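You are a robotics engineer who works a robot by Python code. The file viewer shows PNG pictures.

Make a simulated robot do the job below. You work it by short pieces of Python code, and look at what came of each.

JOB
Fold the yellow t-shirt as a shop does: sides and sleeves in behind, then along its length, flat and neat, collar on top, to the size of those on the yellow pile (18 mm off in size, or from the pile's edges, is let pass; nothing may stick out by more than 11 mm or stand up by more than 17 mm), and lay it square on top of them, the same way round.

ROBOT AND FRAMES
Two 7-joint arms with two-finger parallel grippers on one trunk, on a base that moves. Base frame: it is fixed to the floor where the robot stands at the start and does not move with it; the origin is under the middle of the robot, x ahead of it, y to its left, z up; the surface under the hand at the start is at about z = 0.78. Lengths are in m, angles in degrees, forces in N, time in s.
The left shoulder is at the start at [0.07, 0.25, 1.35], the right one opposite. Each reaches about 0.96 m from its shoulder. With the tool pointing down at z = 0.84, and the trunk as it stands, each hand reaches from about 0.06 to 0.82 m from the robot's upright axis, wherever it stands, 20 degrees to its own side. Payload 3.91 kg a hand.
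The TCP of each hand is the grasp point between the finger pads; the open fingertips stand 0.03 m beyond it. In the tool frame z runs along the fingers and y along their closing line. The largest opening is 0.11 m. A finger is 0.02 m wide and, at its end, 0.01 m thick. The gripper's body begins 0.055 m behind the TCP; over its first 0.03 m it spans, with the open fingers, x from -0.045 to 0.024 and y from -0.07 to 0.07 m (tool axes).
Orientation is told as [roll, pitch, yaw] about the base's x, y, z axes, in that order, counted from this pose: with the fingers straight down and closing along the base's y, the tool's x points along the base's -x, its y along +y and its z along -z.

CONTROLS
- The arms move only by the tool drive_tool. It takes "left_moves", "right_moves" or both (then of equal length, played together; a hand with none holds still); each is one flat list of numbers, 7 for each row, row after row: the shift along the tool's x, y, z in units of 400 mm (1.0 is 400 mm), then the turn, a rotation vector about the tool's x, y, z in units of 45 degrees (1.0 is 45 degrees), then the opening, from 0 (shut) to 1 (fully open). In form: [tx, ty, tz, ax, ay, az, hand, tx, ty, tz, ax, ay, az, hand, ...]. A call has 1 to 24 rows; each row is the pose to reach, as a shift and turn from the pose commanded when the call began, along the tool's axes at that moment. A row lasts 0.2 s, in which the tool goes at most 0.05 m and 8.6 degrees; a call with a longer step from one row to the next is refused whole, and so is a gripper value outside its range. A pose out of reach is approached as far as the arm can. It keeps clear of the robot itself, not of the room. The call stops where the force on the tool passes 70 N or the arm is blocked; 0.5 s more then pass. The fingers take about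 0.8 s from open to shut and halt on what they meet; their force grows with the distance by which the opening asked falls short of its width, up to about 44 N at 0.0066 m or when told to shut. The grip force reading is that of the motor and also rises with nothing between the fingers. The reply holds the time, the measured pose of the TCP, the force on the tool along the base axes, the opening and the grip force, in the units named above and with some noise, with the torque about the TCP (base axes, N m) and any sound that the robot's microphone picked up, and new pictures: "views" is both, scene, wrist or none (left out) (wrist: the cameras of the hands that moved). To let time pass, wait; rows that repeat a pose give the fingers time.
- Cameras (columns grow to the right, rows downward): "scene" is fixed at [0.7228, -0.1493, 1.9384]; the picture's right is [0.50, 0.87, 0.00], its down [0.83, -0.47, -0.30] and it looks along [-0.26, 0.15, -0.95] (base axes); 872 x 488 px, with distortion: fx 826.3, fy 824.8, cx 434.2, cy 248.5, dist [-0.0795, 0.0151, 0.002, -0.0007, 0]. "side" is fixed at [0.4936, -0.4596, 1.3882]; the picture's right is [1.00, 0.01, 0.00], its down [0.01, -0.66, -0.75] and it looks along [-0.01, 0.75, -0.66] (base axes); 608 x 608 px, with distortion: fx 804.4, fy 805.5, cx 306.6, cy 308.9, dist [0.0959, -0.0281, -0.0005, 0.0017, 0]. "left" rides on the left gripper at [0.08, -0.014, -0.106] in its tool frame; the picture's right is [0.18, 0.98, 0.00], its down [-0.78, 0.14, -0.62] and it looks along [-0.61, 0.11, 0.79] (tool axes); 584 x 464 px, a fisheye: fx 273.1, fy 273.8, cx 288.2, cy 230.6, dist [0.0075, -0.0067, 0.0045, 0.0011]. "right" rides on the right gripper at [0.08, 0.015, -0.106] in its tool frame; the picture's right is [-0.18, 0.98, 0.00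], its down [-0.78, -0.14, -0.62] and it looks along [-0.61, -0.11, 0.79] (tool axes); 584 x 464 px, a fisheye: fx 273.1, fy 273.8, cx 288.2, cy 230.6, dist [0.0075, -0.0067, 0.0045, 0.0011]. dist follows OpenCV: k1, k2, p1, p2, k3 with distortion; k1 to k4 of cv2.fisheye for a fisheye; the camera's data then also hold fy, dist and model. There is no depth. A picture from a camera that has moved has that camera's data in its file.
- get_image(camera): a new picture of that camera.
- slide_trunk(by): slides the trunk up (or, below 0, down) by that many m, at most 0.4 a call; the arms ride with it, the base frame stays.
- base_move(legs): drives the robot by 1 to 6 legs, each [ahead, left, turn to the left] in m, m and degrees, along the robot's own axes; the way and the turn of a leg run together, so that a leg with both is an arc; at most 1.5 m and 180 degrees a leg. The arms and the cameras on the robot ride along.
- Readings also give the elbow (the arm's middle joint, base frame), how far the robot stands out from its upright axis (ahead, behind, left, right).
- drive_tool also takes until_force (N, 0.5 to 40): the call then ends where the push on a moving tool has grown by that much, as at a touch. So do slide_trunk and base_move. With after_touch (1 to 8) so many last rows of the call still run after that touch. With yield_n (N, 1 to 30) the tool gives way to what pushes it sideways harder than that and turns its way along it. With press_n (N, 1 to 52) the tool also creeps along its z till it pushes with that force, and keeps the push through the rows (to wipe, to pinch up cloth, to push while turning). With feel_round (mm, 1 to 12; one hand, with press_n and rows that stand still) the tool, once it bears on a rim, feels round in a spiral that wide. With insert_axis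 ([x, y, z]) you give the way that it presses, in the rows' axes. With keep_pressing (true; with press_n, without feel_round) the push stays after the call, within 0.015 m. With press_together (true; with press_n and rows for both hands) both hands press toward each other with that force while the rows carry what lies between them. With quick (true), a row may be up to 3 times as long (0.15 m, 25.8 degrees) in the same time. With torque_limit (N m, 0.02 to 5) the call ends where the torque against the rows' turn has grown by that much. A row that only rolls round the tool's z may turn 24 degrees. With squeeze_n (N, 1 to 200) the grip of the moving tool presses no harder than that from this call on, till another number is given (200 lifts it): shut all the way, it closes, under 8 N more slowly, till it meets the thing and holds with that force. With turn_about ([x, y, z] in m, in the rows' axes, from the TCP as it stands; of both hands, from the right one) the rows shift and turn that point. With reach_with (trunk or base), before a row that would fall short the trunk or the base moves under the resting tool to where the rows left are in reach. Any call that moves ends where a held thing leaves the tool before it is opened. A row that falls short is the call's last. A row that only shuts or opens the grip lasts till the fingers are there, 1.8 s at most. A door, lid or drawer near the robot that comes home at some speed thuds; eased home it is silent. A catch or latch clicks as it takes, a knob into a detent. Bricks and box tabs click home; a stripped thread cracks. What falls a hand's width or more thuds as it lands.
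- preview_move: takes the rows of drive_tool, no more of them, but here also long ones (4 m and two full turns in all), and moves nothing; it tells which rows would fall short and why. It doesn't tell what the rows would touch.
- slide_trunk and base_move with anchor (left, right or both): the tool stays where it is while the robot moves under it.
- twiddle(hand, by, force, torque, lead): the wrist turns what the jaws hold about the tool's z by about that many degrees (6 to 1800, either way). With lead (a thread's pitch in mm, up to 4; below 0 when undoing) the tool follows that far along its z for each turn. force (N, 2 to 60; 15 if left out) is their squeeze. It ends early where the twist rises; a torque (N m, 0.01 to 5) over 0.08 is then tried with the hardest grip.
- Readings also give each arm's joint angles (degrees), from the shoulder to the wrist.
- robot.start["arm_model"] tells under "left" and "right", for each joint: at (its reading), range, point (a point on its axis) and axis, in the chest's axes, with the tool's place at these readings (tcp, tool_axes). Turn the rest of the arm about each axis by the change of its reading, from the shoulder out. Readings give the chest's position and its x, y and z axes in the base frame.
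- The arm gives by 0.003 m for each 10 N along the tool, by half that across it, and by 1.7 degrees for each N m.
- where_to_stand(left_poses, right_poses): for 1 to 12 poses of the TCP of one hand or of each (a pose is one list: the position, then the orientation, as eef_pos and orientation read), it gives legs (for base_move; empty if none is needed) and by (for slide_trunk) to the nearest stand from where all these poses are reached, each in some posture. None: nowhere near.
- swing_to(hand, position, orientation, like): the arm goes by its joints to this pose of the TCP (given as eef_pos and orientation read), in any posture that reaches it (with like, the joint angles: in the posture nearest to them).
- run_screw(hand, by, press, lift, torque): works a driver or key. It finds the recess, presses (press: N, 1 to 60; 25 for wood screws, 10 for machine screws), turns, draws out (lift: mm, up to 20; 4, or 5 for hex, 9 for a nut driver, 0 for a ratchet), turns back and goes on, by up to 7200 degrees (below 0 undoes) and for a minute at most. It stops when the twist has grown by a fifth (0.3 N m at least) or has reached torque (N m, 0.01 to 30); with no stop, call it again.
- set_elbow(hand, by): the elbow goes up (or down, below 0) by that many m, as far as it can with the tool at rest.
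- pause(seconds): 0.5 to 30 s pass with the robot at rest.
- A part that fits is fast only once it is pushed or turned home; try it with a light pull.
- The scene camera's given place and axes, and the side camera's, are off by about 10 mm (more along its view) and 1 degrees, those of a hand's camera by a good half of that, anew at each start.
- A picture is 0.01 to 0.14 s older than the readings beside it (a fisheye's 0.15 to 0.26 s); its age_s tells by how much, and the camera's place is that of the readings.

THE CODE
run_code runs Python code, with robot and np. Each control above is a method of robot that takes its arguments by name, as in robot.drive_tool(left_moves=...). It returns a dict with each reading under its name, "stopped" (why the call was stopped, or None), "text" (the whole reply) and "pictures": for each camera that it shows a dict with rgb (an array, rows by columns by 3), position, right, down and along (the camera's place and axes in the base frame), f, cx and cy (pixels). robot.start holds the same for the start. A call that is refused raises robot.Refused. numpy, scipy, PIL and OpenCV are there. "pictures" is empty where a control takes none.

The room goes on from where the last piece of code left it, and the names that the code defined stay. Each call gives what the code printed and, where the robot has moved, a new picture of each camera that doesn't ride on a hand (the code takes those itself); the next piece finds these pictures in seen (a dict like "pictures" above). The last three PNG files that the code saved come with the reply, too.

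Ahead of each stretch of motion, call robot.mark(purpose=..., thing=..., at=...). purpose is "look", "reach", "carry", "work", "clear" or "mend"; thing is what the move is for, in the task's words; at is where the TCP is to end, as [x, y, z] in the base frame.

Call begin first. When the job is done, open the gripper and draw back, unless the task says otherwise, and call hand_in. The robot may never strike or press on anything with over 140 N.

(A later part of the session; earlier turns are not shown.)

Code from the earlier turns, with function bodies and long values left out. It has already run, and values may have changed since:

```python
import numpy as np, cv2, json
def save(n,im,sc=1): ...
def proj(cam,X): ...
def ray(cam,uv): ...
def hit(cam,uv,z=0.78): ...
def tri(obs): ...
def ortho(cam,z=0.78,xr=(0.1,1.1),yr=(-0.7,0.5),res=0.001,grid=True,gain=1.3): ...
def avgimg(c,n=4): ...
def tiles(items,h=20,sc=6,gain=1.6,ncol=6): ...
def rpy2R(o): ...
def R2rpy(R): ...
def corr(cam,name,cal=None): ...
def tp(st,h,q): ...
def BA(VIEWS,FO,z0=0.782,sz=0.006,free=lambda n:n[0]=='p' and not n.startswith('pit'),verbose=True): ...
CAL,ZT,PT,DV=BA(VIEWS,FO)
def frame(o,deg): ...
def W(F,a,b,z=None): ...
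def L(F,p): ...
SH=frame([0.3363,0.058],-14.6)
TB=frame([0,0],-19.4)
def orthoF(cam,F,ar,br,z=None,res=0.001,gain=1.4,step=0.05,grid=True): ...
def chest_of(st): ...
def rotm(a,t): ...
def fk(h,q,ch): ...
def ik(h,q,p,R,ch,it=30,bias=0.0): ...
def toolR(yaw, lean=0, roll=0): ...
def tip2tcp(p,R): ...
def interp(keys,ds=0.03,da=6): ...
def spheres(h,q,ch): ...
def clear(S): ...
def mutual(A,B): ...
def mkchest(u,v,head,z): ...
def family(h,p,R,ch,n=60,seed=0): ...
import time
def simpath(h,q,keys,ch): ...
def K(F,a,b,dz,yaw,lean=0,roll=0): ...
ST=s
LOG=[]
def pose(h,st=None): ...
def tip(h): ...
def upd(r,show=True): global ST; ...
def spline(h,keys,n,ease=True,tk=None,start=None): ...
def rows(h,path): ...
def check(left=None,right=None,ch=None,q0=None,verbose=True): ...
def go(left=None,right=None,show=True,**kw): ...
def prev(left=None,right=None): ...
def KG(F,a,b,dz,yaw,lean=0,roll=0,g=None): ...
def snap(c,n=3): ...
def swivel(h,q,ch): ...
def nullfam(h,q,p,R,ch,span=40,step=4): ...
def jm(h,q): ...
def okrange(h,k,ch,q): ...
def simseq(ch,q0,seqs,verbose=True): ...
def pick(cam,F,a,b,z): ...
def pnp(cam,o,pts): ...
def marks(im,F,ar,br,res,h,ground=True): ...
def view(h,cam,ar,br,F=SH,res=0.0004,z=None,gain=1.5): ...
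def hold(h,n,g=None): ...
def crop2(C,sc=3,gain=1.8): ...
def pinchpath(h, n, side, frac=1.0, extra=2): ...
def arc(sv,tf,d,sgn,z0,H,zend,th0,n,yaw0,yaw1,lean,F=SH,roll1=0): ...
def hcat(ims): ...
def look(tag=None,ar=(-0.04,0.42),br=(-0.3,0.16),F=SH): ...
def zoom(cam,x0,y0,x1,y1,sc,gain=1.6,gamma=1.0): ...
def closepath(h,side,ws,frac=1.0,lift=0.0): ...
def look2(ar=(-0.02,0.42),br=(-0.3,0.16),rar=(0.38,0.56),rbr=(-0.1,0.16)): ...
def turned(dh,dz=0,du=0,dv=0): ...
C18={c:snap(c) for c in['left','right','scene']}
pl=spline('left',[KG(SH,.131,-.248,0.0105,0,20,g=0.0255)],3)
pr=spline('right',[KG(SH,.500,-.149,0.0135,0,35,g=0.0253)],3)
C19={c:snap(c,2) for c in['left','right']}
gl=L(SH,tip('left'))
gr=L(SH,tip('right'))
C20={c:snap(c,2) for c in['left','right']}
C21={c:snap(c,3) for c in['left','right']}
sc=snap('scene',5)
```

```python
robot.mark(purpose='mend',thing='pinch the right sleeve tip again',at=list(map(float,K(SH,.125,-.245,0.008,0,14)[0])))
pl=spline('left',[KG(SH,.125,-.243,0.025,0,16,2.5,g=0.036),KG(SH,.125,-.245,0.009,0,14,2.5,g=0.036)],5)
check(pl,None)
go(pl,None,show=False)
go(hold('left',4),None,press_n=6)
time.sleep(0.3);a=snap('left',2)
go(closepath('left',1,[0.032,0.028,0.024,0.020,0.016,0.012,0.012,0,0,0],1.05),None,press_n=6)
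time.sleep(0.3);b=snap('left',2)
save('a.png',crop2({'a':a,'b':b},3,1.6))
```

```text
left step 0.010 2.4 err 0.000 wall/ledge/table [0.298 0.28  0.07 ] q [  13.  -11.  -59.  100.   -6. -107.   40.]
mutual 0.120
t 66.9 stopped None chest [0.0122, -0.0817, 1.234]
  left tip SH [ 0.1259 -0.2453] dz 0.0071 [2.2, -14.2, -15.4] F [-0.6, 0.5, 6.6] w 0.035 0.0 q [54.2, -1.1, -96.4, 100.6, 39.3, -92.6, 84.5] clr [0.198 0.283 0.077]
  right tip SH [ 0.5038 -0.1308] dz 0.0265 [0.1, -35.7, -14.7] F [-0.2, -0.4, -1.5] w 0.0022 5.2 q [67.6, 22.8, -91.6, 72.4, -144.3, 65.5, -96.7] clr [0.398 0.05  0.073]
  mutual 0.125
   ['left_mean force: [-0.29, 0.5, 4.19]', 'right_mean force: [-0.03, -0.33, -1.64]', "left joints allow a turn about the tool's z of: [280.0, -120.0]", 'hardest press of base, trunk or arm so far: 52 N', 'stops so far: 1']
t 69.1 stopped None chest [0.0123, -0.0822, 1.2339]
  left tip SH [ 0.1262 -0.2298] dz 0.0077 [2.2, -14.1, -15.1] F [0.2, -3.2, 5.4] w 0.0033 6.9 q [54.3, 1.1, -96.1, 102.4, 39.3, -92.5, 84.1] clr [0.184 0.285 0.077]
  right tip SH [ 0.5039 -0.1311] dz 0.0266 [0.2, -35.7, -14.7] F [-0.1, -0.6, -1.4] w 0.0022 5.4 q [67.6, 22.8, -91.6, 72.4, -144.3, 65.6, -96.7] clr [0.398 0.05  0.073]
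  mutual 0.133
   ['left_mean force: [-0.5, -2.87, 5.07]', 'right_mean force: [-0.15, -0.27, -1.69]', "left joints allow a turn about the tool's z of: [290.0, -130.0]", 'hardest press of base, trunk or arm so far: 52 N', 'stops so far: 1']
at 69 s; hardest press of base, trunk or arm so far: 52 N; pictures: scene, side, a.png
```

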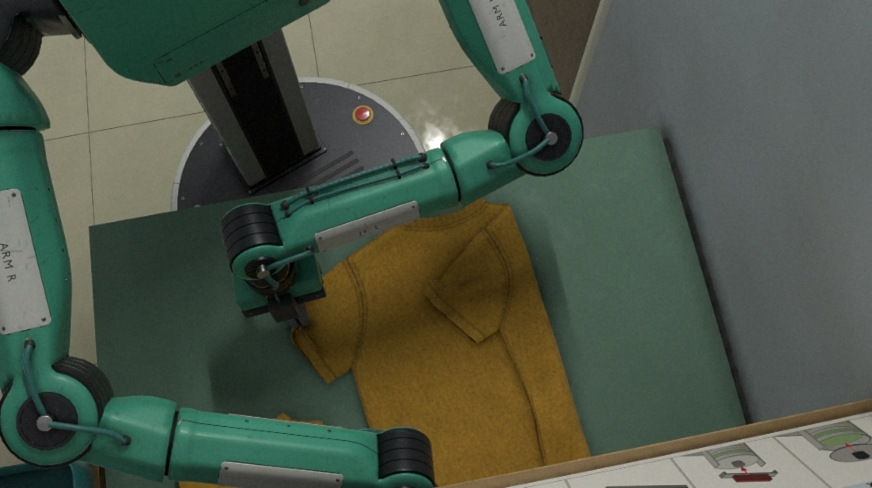

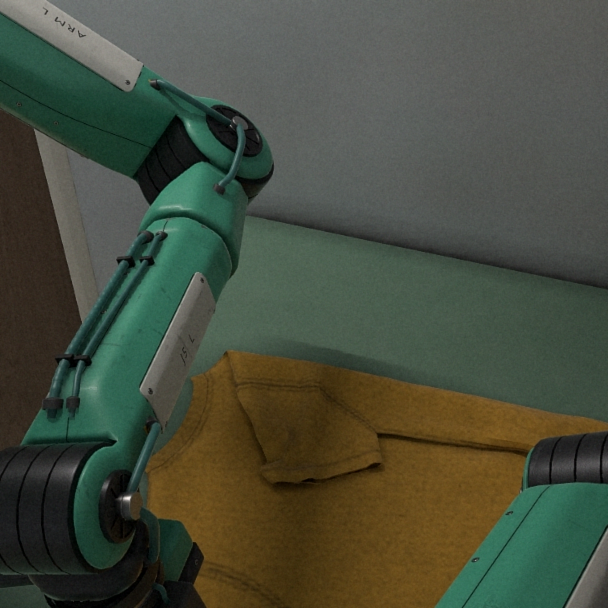

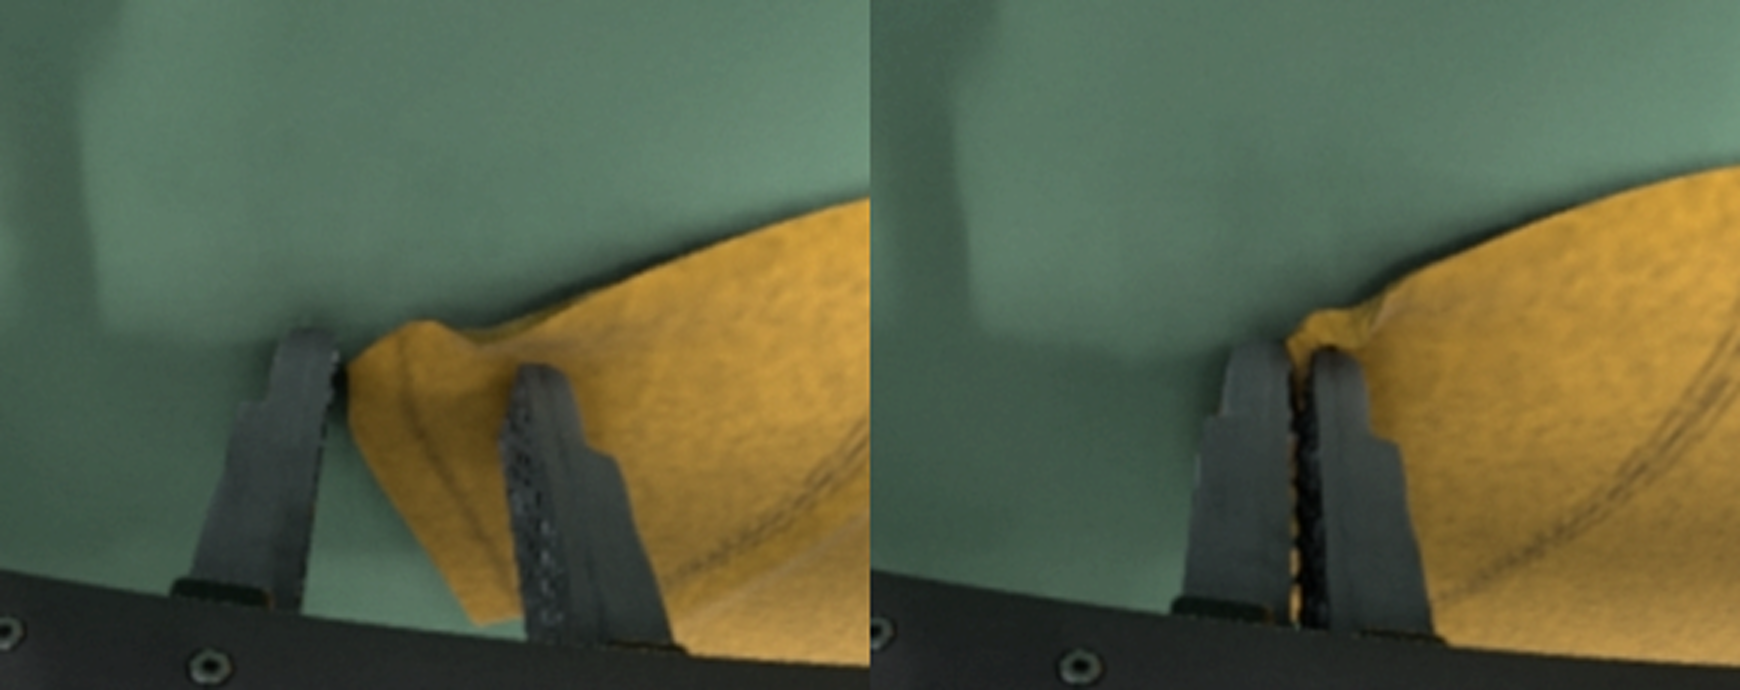

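```python
print(swivel('left',ST['left_joint angles'],chest_of(ST)),ST['left_elbow'],L(TB,ST['left_elbow']))
sc=snap('scene',3);save('a.png',orthoF(sc,SH,(-0.02,0.42),(-0.3,0.16),z=ZT+0.005,res=0.0005,step=0.02,gain=1.6))
tk=[0,.27,.5,.75,1]
pl=spline('left',[KG(SH,.126,-.175,0.085,0,20,0),KG(SH,.126,-.10,0.125,0,24),KG(SH,.127,-.03,0.10,0,24),KG(SH,.128,.030,0.035,0,22)],16,tk=tk)
pr=spline('right',[KG(SH,.503,-.118,0.044,0,36),KG(SH,.503,-.095,0.053,0,37),KG(SH,.503,-.068,0.045,0,36),KG(SH,.503,-.045,0.025,0,35)],16,tk=tk)
check(pl,pr)
Q,E=simpath('left',ST['left_joint angles'],[k[:2] for k in pl],chest_of(ST));print(np.round(Q[::3]),[round(clear(spheres('left',q,chest_of(ST)))[0],3) for q in Q[::3]])
print([round(np.linalg.norm((a[0]+.03*a[1][:,2])-(b[0]+.03*b[1][:,2])),3) for a,b in zip(pl,pr)])
for l in LOG[-6:]: print(l['clock'],l['left_joint angles'])
```

```text
65.20274627450097 [0.388, 0.178, 0.999] [0.30684571 0.29677215]
left step 0.031 1.6 err 0.000 wall/ledge/table [-0.035  0.281  0.087] q [ 58.  41. -93. 123.  36. -75.  70.]
right step 0.009 0.5 err 0.000 wall/ledge/table [0.311 0.04  0.071] q [  68.    9.  -91.   57. -142.   65.  -99.]
mutual 0.133
[[ 55.   2. -95. 104.  40. -93.  84.]
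 [ 58.   7. -93. 113.  40. -95.  85.]
 [ 62.  17. -90. 124.  40. -96.  84.]
 [ 63.  29. -90. 128.  40. -90.  79.]
 [ 61.  38. -91. 127.  37. -82.  74.]
 [ 58.  41. -93. 123.  36. -75.  70.]] [np.float64(0.176), np.float64(0.138), np.float64(0.074), np.float64(0.012), np.float64(-0.023), np.float64(-0.035)]
[np.float64(0.389), np.float64(0.388), np.float64(0.386), np.float64(0.385), np.float64(0.384), np.float64(0.383), np.float64(0.383), np.float64(0.384), np.float64(0.383), np.float64(0.383), np.float64(0.382), np.float64(0.382), np.float64(0.382), np.float64(0.382), np.float64(0.382), np.float64(0.383)]
60.9 [11.6, -8.3, -61.0, 102.9, -8.1, -101.0, 41.6]
61.9 [11.4, -7.1, -60.3, 104.2, -7.4, -100.7, 41.0]
63.2 [12.2, -6.0, -59.6, 110.0, -8.2, -104.3, 39.9]
65.9 [54.4, -1.2, -96.5, 100.7, 39.5, -92.9, 84.5]
66.9 [54.2, -1.1, -96.4, 100.6, 39.3, -92.6, 84.5]
69.1 [54.3, 1.1, -96.1, 102.4, 39.3, -92.5, 84.1]
at 69 s; hardest press of base, trunk or arm so far: 52 N; pictures: a.png
```

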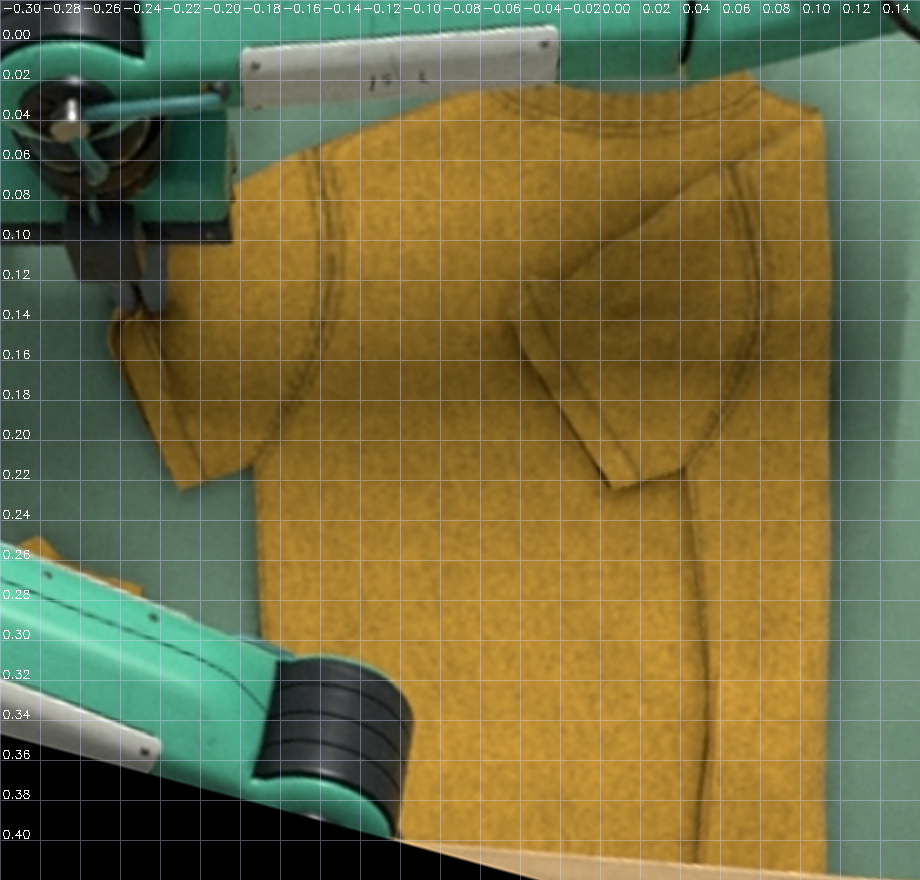

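```python
ch=chest_of(ST);q=np.array(ST['left_joint angles']);x,R,_,_=fk('left',q,ch)
fam=nullfam('left',q,x,R,ch,span=40,step=4)
pl=spline('left',[KG(SH,.126,-.175,0.085,0,27,0),KG(SH,.126,-.10,0.125,0,33),KG(SH,.127,-.03,0.10,0,31),KG(SH,.128,.030,0.035,0,28)],16,tk=tk)
for qq in sorted(fam,key=lambda a:swivel('left',a,ch)):
    sw=swivel('left',qq,ch)
    if 5<sw<66:
        Q,E=simpath('left',qq,[k[:2] for k in pl],ch)
        print(round(sw),np.round(qq),'elz %.3f'%fk('left',qq,ch)[2][3][2],'j6min',round(Q[:,5].min()),np.round(np.min([clear(spheres('left',a,ch)) for a in Q],0),3),np.round(Q[-1]))
```

```text
7 [  12.   -9.  -58.  102.   -5. -107.   39.] elz 0.853 j6min -107 [0.143 0.286 0.072] [  7.  22. -37. 125.  11. -90.  27.]
9 [  14.   -8.  -60.  102.   -3. -107.   41.] elz 0.855 j6min -107 [0.127 0.286 0.07 ] [  9.  24. -39. 125.  12. -90.  30.]
12 [  16.   -7.  -61.  102.   -1. -107.   43.] elz 0.857 j6min -108 [0.113 0.286 0.066] [ 11.  26. -41. 125.  13. -89.  32.]
14 [  17.   -6.  -63.  102.    1. -107.   46.] elz 0.859 j6min -108 [0.098 0.286 0.061] [ 13.  28. -44. 125.  15. -88.  35.]
17 [  19.   -5.  -64.  102.    3. -107.   48.] elz 0.862 j6min -108 [0.085 0.286 0.058] [ 15.  30. -46. 125.  16. -88.  38.]
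20 [  21.   -4.  -66.  102.    6. -107.   50.] elz 0.866 j6min -108 [0.072 0.286 0.055] [ 17.  32. -49. 125.  17. -87.  40.]
22 [  23.   -4.  -68.  102.    8. -107.   52.] elz 0.870 j6min -108 [0.06  0.286 0.053] [ 19.  33. -51. 125.  18. -86.  43.]
25 [  25.   -3.  -69.  102.   10. -106.   54.] elz 0.875 j6min -107 [0.049 0.286 0.052] [ 21.  35. -54. 125.  19. -85.  45.]
28 [  26.   -2.  -71.  102.   12. -106.   57.] elz 0.880 j6min -107 [0.038 0.286 0.053] [ 23.  36. -57. 125.  19. -85.  47.]
30 [  28.   -2.  -73.  102.   14. -105.   59.] elz 0.886 j6min -107 [0.028 0.286 0.054] [ 26.  37. -60. 125.  20. -84.  50.]
33 [  30.   -1.  -74.  102.   16. -105.   61.] elz 0.892 j6min -106 [0.019 0.286 0.057] [ 28.  38. -63. 125.  21. -83.  52.]
35 [  32.   -0.  -76.  102.   18. -104.   63.] elz 0.898 j6min -106 [0.011 0.286 0.062] [ 31.  39. -65. 125.  22. -82.  54.]
38 [  34.    0.  -78.  102.   20. -103.   65.] elz 0.905 j6min -105 [0.003 0.286 0.068] [ 33.  40. -68. 125.  23. -81.  56.]
41 [  36.    0.  -80.  102.   22. -103.   67.] elz 0.913 j6min -105 [-0.004  0.286  0.074] [ 36.  41. -71. 125.  23. -80.  58.]
43 [  38.    1.  -81.  102.   24. -102.   69.] elz 0.921 j6min -104 [-0.01   0.286  0.082] [ 39.  41. -74. 125.  24. -80.  60.]
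46 [  40.    1.  -83.  102.   26. -101.   71.] elz 0.929 j6min -103 [-0.016  0.286  0.087] [ 41.  42. -77. 125.  24. -79.  63.]
49 [  42.    1.  -85.  102.   28. -100.   73.] elz 0.938 j6min -102 [-0.021  0.286  0.087] [ 44.  42. -80. 125.  25. -78.  65.]
51 [ 44.   1. -87. 102.  30. -99.  75.] elz 0.947 j6min -101 [-0.025  0.286  0.087] [ 47.  43. -83. 125.  25. -77.  67.]
54 [ 46.   1. -89. 102.  32. -98.  77.] elz 0.957 j6min -100 [-0.029  0.286  0.087] [ 49.  43. -86. 125.  26. -76.  69.]
57 [ 48.   1. -90. 102.  34. -96.  79.] elz 0.967 j6min -99 [-0.033  0.286  0.087] [ 52.  43. -90. 125.  26. -75.  70.]
60 [ 50.   1. -92. 102.  36. -95.  81.] elz 0.977 j6min -98 [-0.036  0.286  0.087] [ 55.  43. -93. 125.  27. -74.  72.]
62 [ 52.   1. -94. 102.  38. -94.  82.] elz 0.988 j6min -97 [-0.038  0.286  0.087] [ 57.  43. -96. 125.  27. -73.  74.]
65 [ 54.   1. -96. 102.  39. -92.  84.] elz 0.999 j6min -96 [-0.04   0.286  0.087] [ 60.  42. -99. 125.  27. -72.  76.]
at 69 s; hardest press of base, trunk or arm so far: 52 N; pictures: none, as the robot has not moved
```

```python
robot.mark(purpose='work',thing='fold the right side and sleeve in',at=list(map(float,K(SH,.128,0.04,0.025,0,28)[0])))
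pl=spline('left',[KG(SH,.126,-.19,0.07,0,28,0)],5)
pr=spline('right',[KG(SH,.503,-.122,0.038,0,36)],5)
check(pl,pr);go(pl,pr)
ch=chest_of(ST);q=np.array(ST['left_joint angles']);x,R,_,_=fk('left',q,ch)
fam=nullfam('left',q,x,R,ch,span=40,step=2)
qq=min(fam,key=lambda a:abs(swivel('left',a,ch)-17));dz=fk('left',qq,ch)[2][3][2]-ST['left_elbow'][2];print(np.round(qq),dz)
upd(robot.set_elbow(hand='left',by=float(dz)))
print(swivel('left',ST['left_joint angles'],chest_of(ST)))
C22=look2(rbr=(-0.2,0.06))
```

```text
left step 0.018 3.6 err 0.000 wall/ledge/table [0.133 0.287 0.084] q [ 58.   8. -97. 117.  29. -95.  90.]
right step 0.004 0.1 err 0.000 wall/ledge/table [0.388 0.045 0.072] q [  68.   22.  -91.   71. -144.   66.  -97.]
mutual 0.137
t 70.6 stopped None chest [0.0128, -0.0817, 1.2331]
  left tip SH [ 0.1266 -0.189 ] dz 0.0674 [0.4, -27.9, -14.9] F [-0.1, -0.2, -0.3] w 0.0033 6.6 q [58.3, 8.1, -97.5, 117.4, 28.5, -95.3, 89.8] clr [0.133 0.309 0.13 ]
  right tip SH [ 0.5035 -0.1217] dz 0.0384 [0.0, -36.1, -14.2] F [0.0, -0.3, -1.6] w 0.0022 5.2 q [68.5, 22.3, -91.5, 73.0, -144.0, 66.6, -96.9] clr [0.39  0.045 0.083]
  mutual 0.157
   ["left joints allow a turn about the tool's z of: [210.0, -140.0]", "right joints allow a turn about the tool's z of: [280.0, -100.0]", 'hardest press of base, trunk or arm so far: 52 N', 'stops so far: 1']
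[  17.    1.  -63.  117.   -6. -105.   45.] -0.16940675063929744
t 72.4 stopped None chest [0.0114, -0.082, 1.2348]
  left tip SH [ 0.1258 -0.1889] dz 0.0678 [0.5, -28.0, -14.6] F [0.0, 0.2, -0.3] w 0.0033 6.6 q [18.2, 1.5, -64.6, 117.3, -4.2, -104.9, 46.8] clr [0.253 0.309 0.072]
  right tip SH [ 0.5031 -0.1221] dz 0.0385 [0.0, -36.1, -14.2] F [-0.4, -0.5, -1.5] w 0.0022 5.0 q [68.4, 22.2, -91.5, 72.7, -144.1, 66.4, -96.9] clr [0.39  0.045 0.084]
  mutual 0.158
   ['hardest press of base, trunk or arm so far: 52 N', 'stops so far: 1']
19.193872196445675
at 73 s; hardest press of base, trunk or arm so far: 52 N; pictures: scene, side, a.png, b.png
```

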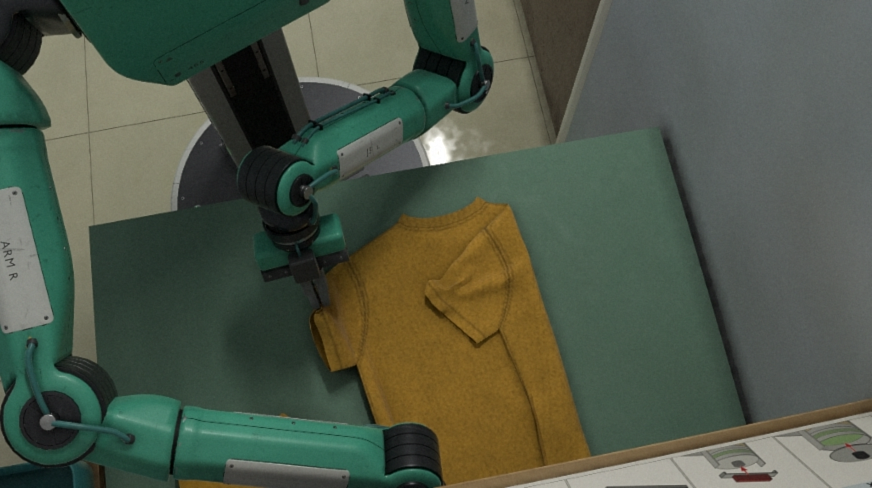

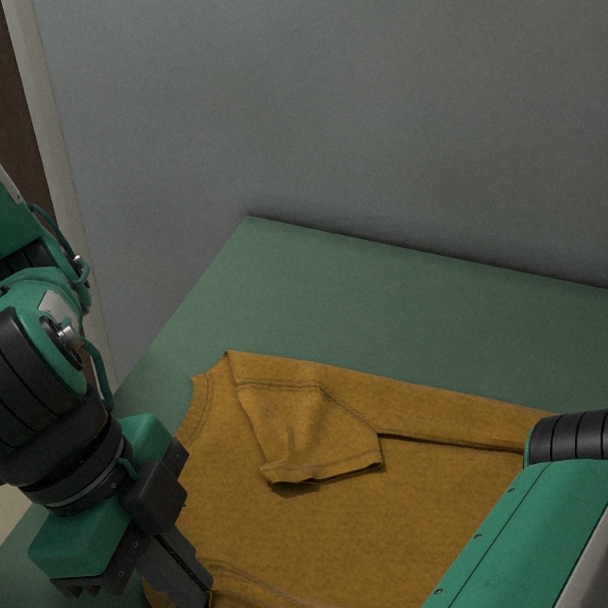

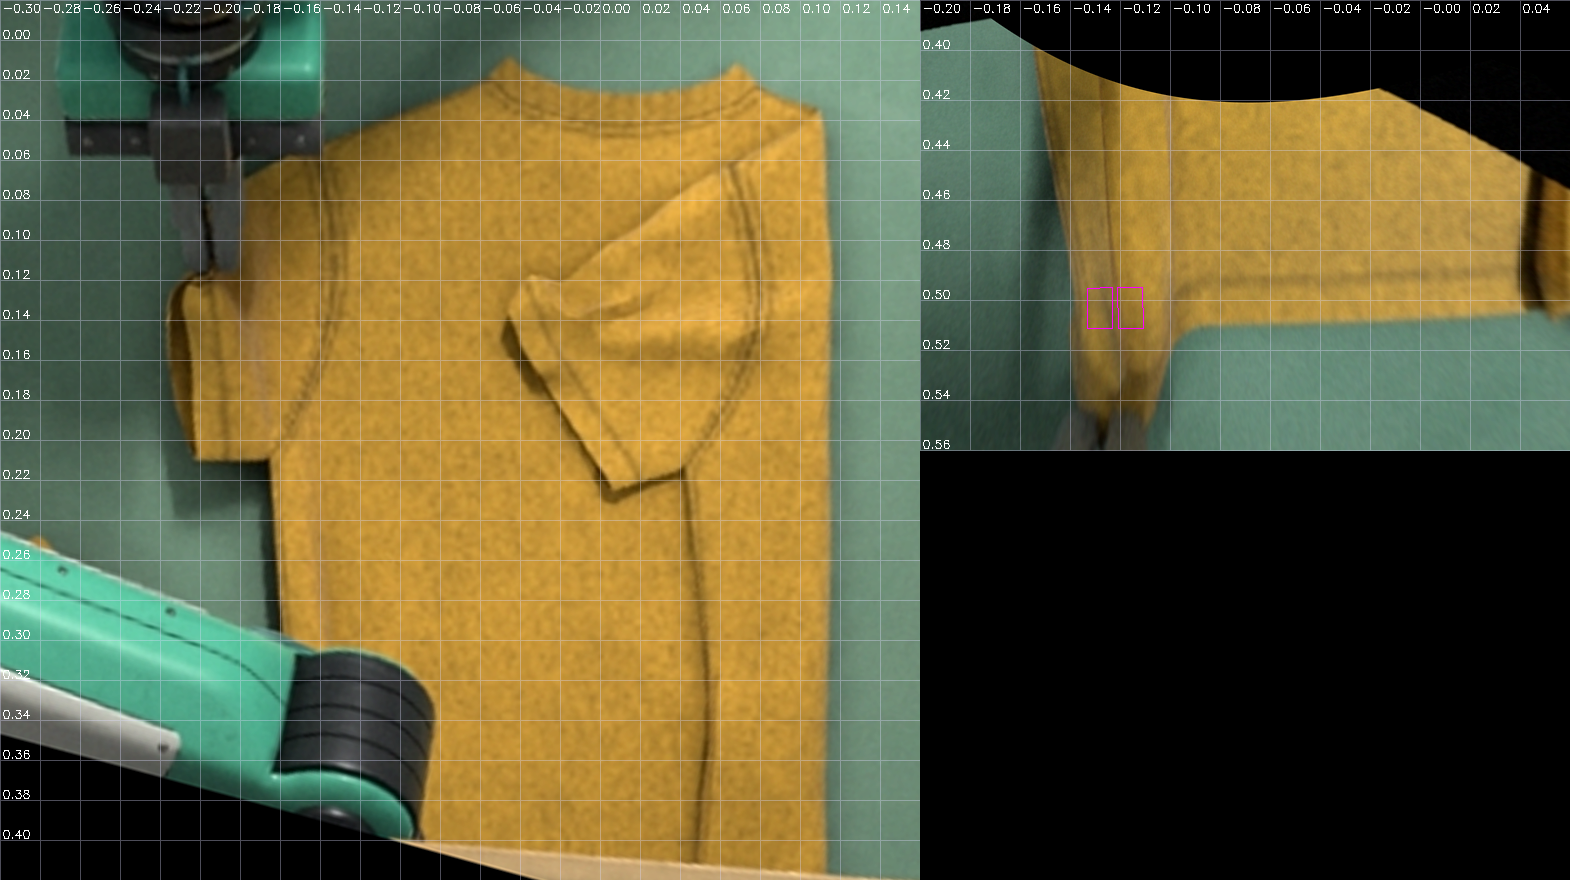

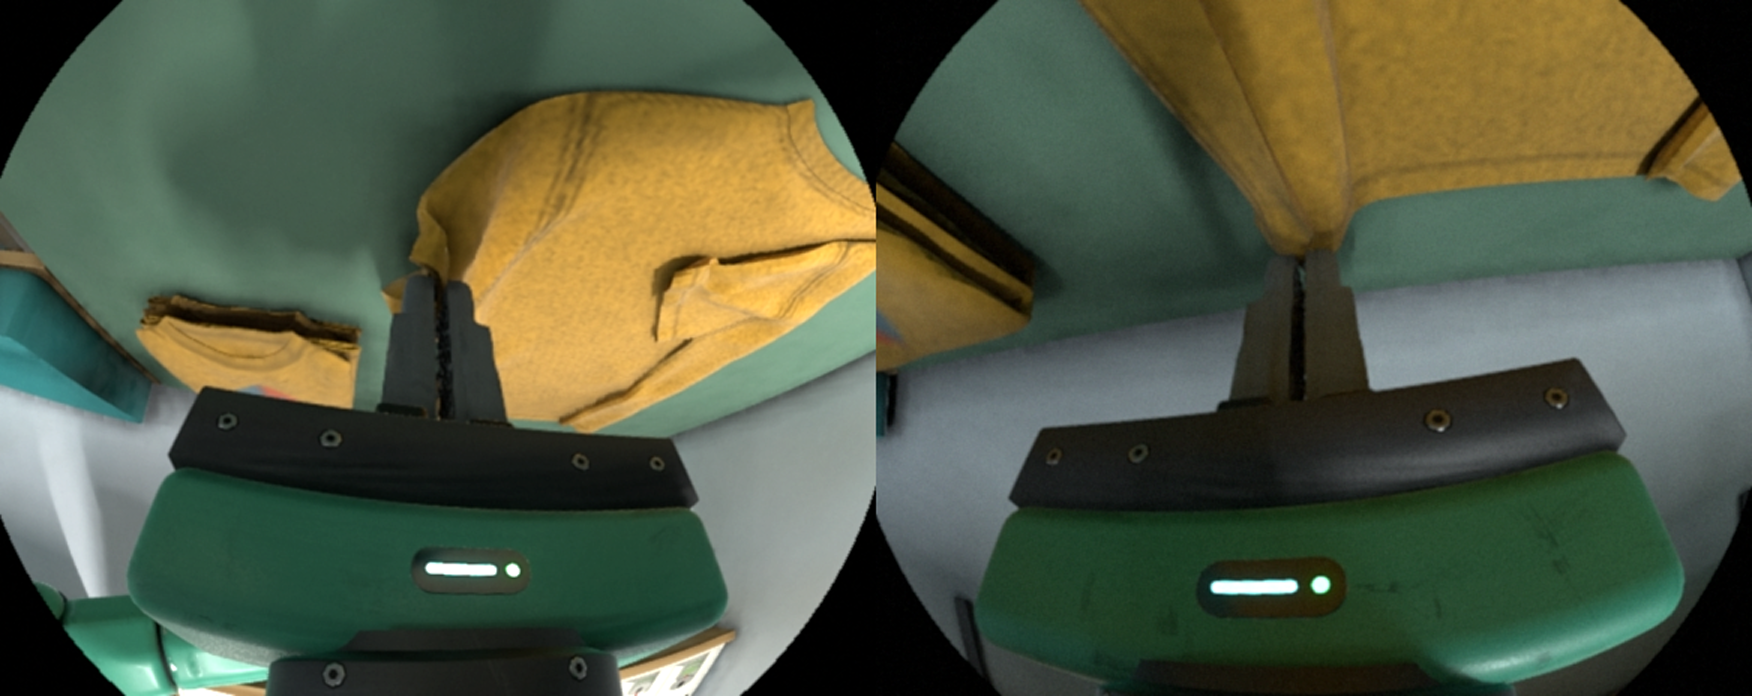

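```python
tk=[0,.35,.68,1]
pl=spline('left',[KG(SH,.126,-.105,0.125,0,36),KG(SH,.127,-.03,0.10,0,34),KG(SH,.128,.032,0.035,0,30)],13,tk=tk)
pr=spline('right',[KG(SH,.502,-.094,0.053,0,37),KG(SH,.502,-.066,0.046,0,36),KG(SH,.501,-.042,0.026,0,35)],13,tk=tk)
check(pl,pr)
Q,E=simpath('left',ST['left_joint angles'],[k[:2] for k in pl],chest_of(ST));print(np.round(Q[:,5]),np.round(Q[:,1]))
go(pl,pr)
C23=look2(br=(-0.2,0.16),rbr=(-0.14,0.14))
```

```text
left step 0.024 2.1 err 0.000 wall/ledge/table [0.085 0.305 0.073] q [ 13.  30. -46. 125.  14. -85.  37.]
right step 0.009 0.4 err 0.000 wall/ledge/table [0.308 0.04  0.072] q [  68.    9.  -91.   57. -142.   65.  -99.]
mutual 0.156
[-105. -105. -105. -105. -104. -102. -100.  -98.  -95.  -92.  -90.  -87.
  -85.] [ 3.  4.  7.  9. 12. 15. 18. 21. 24. 26. 28. 30. 30.]
t 76.3 stopped None chest [0.0122, -0.0802, 1.2339]
  left tip SH [0.1299 0.0319] dz 0.0347 [-0.2, -30.1, -14.7] F [0.1, 0.1, -0.1] w 0.0033 6.4 q [12.7, 30.1, -45.4, 126.0, 13.4, -85.7, 36.9] clr [0.087 0.342 0.094]
  right tip SH [ 0.5015 -0.0415] dz 0.0260 [0.0, -35.2, -14.6] F [-0.2, -0.4, -2.0] w 0.0022 5.6 q [68.3, 9.9, -91.5, 58.7, -142.4, 65.5, -98.0] clr [0.31  0.058 0.073]
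  mutual 0.202
   ["left joints allow a turn about the tool's z of: [290.0, -120.0]", "right joints allow a turn about the tool's z of: [280.0, -80.0]", 'hardest press of base, trunk or arm so far: 52 N', 'stops so far: 1']
at 76 s; hardest press of base, trunk or arm so far: 52 N; pictures: scene, side, a.png, b.png
```

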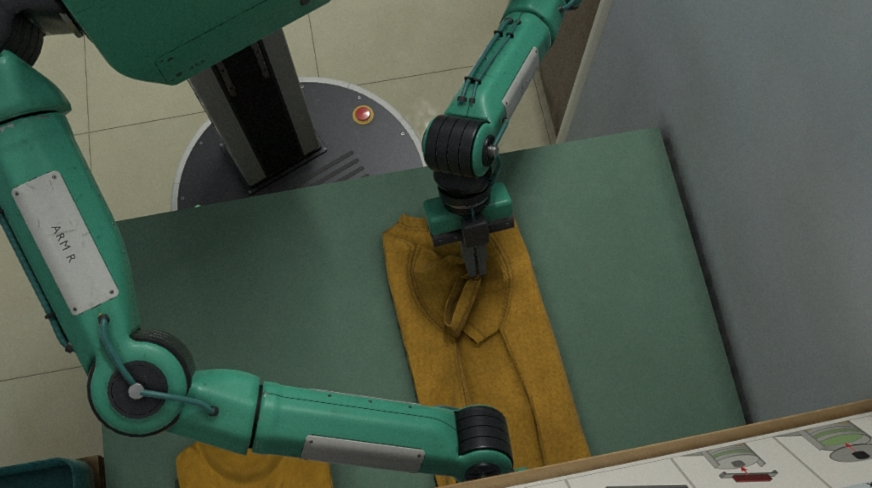

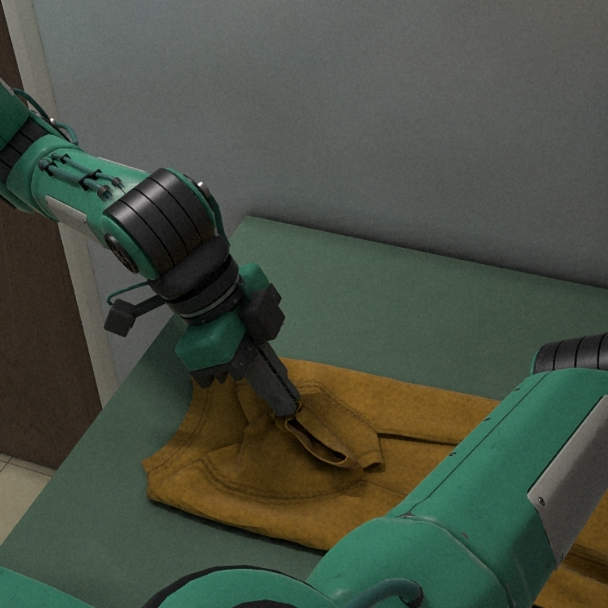

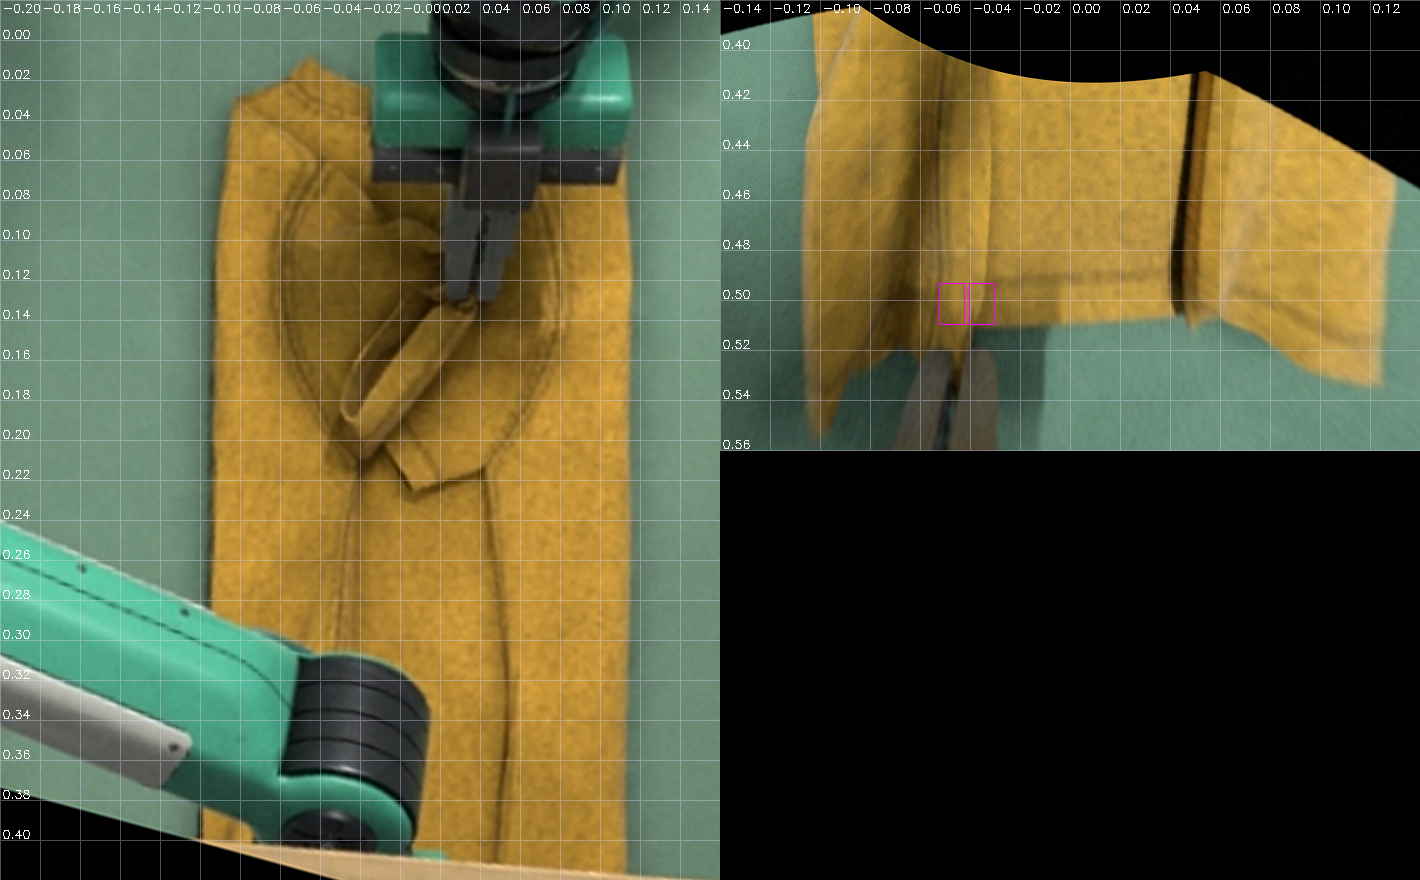

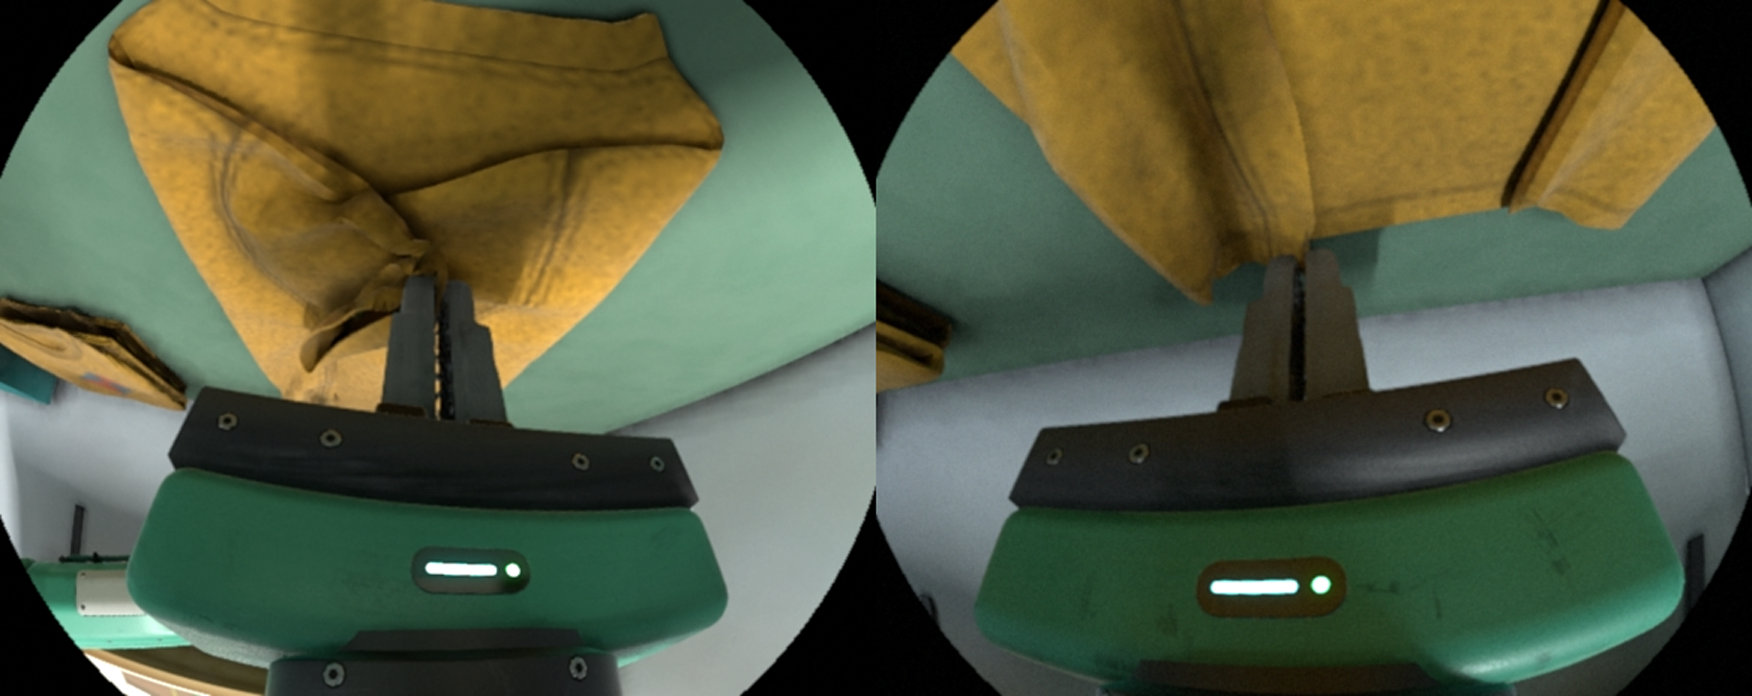

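```python
for roll in(-25,-35):
    pl=spline('left',[KG(SH,.129,.047,0.026,0,28,roll)],7)
    pr=spline('right',[KG(SH,.500,-.022,0.022,0,35,-12)],7)
    check(pl,pr)
    Q,E=simpath('left',ST['left_joint angles'],[k[:2] for k in pl],chest_of(ST));print(L(TB,fk('left',Q[-1],chest_of(ST))[2][[3,5]]))
```

```text
left step 0.005 4.5 err 0.000 wall/ledge/table [0.061 0.339 0.063] q [  8.  37. -33. 120.  44. -67.  32.]
right step 0.005 2.2 err 0.000 wall/ledge/table [0.269 0.059 0.063] q [  69.   -1.  -94.   43. -141.   71. -106.]
mutual 0.194
[[-0.0308958   0.41897162]
 [ 0.31274978  0.29723123]]
left step 0.006 6.3 err 0.000 wall/ledge/table [0.057 0.339 0.049] q [  6.  38. -30. 117.  56. -60.  27.]
right step 0.005 2.2 err 0.000 wall/ledge/table [0.269 0.059 0.063] q [  69.   -1.  -94.   43. -141.   71. -106.]
mutual 0.200
[[-0.04461663  0.42335236]
 [ 0.31029432  0.32645349]]
at 76 s; hardest press of base, trunk or arm so far: 52 N; pictures: none, as the robot has not moved
```

```python
pl=spline('left',[KG(SH,.129,.047,0.028,0,28,-35)],7)
pr=spline('right',[KG(SH,.500,-.020,0.023,0,35,-12)],7)
go(pl,pr)
C24=look2(br=(-0.2,0.16),rbr=(-0.14,0.14))
```

```text
t 78.4 stopped None chest [0.0121, -0.0797, 1.2339]
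  left tip SH [0.1287 0.0467] dz 0.0278 [-38.2, -22.5, 2.1] F [0.0, 0.1, 0.0] w 0.0033 6.7 q [5.2, 38.1, -29.3, 118.2, 55.5, -60.9, 27.4] clr [0.057 0.346 0.053]
  right tip SH [ 0.5002 -0.0196] dz 0.0232 [-14.7, -33.9, -6.3] F [0.0, -0.4, -1.3] w 0.0022 6.0 q [69.6, -0.8, -94.7, 44.4, -140.4, 71.5, -105.8] clr [0.268 0.066 0.068]
  mutual 0.202
   ["left joints allow a turn about the tool's z of: [330.0, -180.0]", "right joints allow a turn about the tool's z of: [280.0, -70.0]", 'hardest press of base, trunk or arm so far: 52 N', 'stops so far: 1']
at 79 s; hardest press of base, trunk or arm so far: 52 N; pictures: scene, side, a.png, b.png
```

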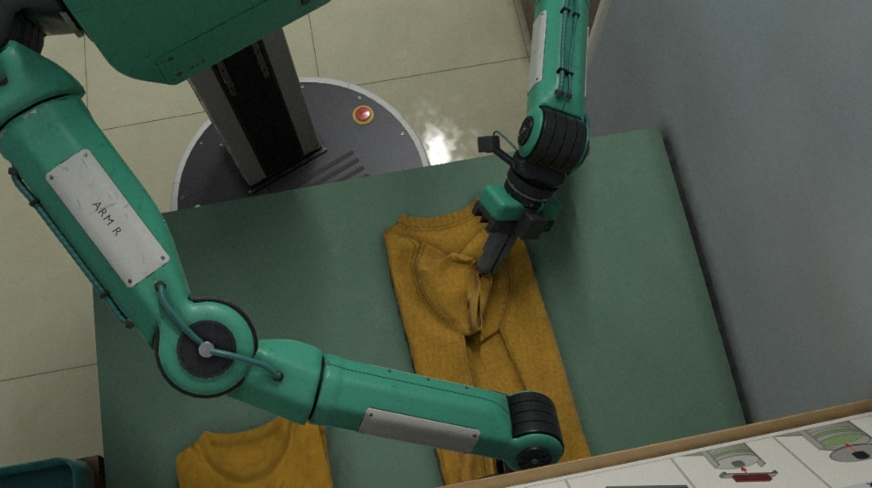

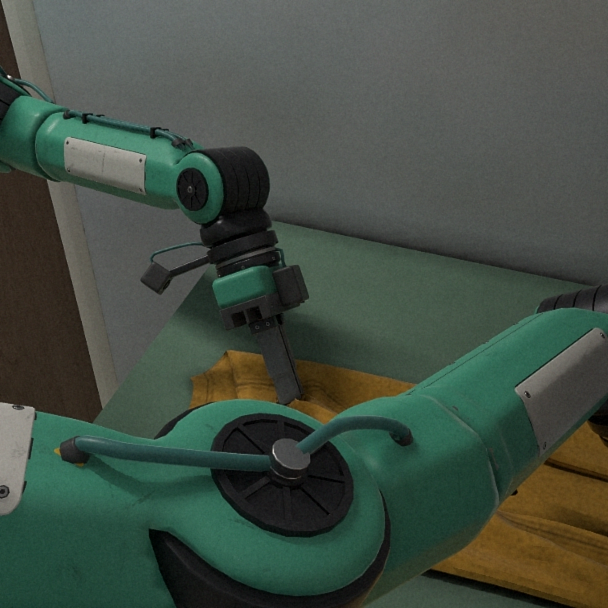

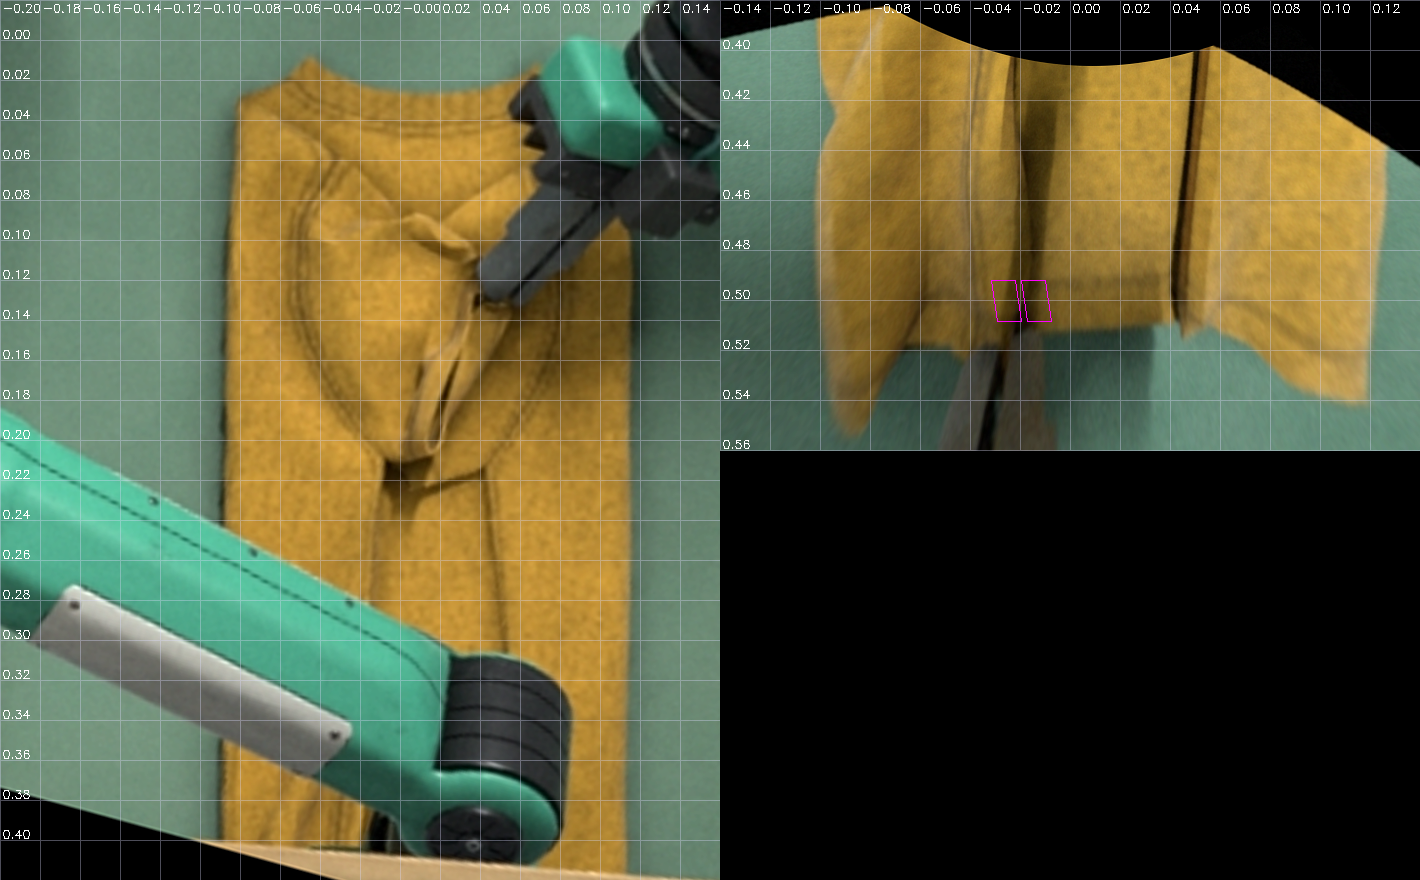

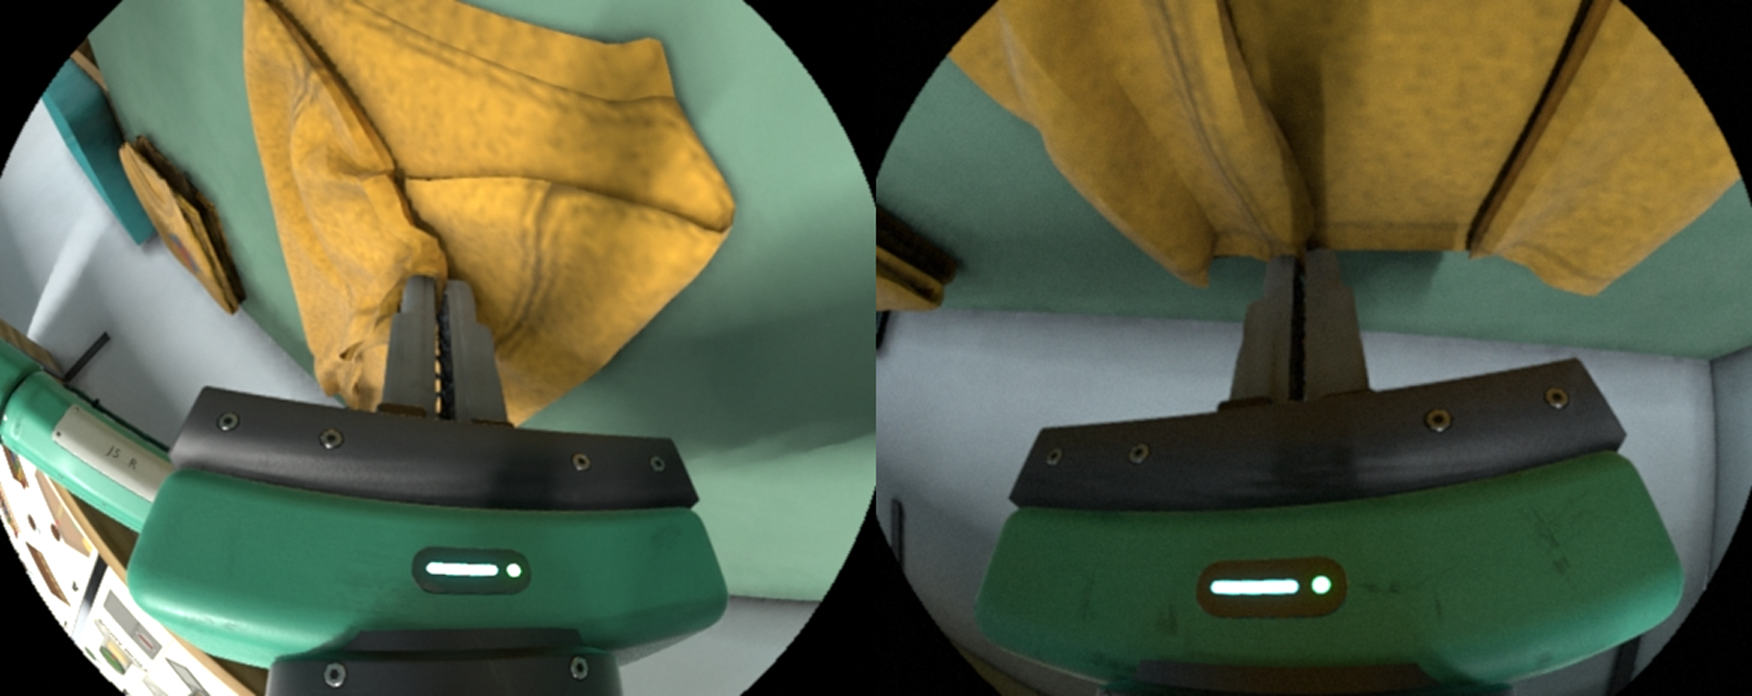

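```python
pl=spline('left',[KG(SH,.129,.050,0.026,0,28,-35)],2)
pr=spline('right',[KG(SH,.500,-.012,0.023,0,35,-12)],2)
pl+=[KG(SH,.129,.054,0.029,0,28,-35,g=0.014),KG(SH,.129,.057,0.031,0,28,-35,g=0.02)]
pr+=[KG(SH,.500,-.006,0.024,0,35,-12,g=0.014),KG(SH,.500,-.002,0.025,0,35,-12,g=0.02)]
pl+=spline('left',[KG(SH,.125,.075,0.06,0,29,-28),KG(SH,.2,.10,0.10,0,32,-8,g=0.035)],8,start=pl[-1])
pr+=spline('right',[KG(SH,.497,.008,0.042,0,35,-8),KG(SH,.47,-.05,0.06,0,35,0,g=0.035)],8,start=pr[-1])
check(pl,pr)
robot.mark(purpose='clear',thing='let go of the right sleeve and hem corner',at=list(map(float,pl[-1][0])))
go(pl,pr)
C25=look2(br=(-0.2,0.16),rbr=(-0.14,0.14))
sd=snap('side',4);save('c.png',zoom(sd,130,300,608,608,3,1.7,0.8))
```

```text
left step 0.020 4.3 err 0.000 wall/ledge/table [0.032 0.255 0.049] q [ 24.  35. -36. 120.  35. -81.  33.]
right step 0.017 2.0 err 0.000 wall/ledge/table [0.245 0.047 0.064] q [  70.   14.  -92.   70. -142.   72.  -95.]
mutual 0.141
t 81.4 stopped None chest [0.0125, -0.0806, 1.2334]
  left tip SH [0.2    0.1004] dz 0.1000 [-9.5, -31.8, -9.6] F [-0.1, 0.2, -0.3] w 0.035 0.1 q [23.1, 35.6, -36.2, 120.6, 34.9, -80.9, 33.3] clr [0.034 0.258 0.155]
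  right tip SH [ 0.4699 -0.0507] dz 0.0597 [-0.2, -35.1, -14.5] F [0.5, -0.4, -1.5] w 0.0352 0.0 q [70.1, 14.4, -91.0, 71.0, -142.6, 72.6, -94.3] clr [0.321 0.051 0.108]
  mutual 0.142
   ["left joints allow a turn about the tool's z of: [280.0, -150.0]", "right joints allow a turn about the tool's z of: [280.0, -90.0]", 'hardest press of base, trunk or arm so far: 52 N', 'stops so far: 1']
at 81 s; hardest press of base, trunk or arm so far: 52 N; pictures: scene, side, a.png, b.png, c.png
```

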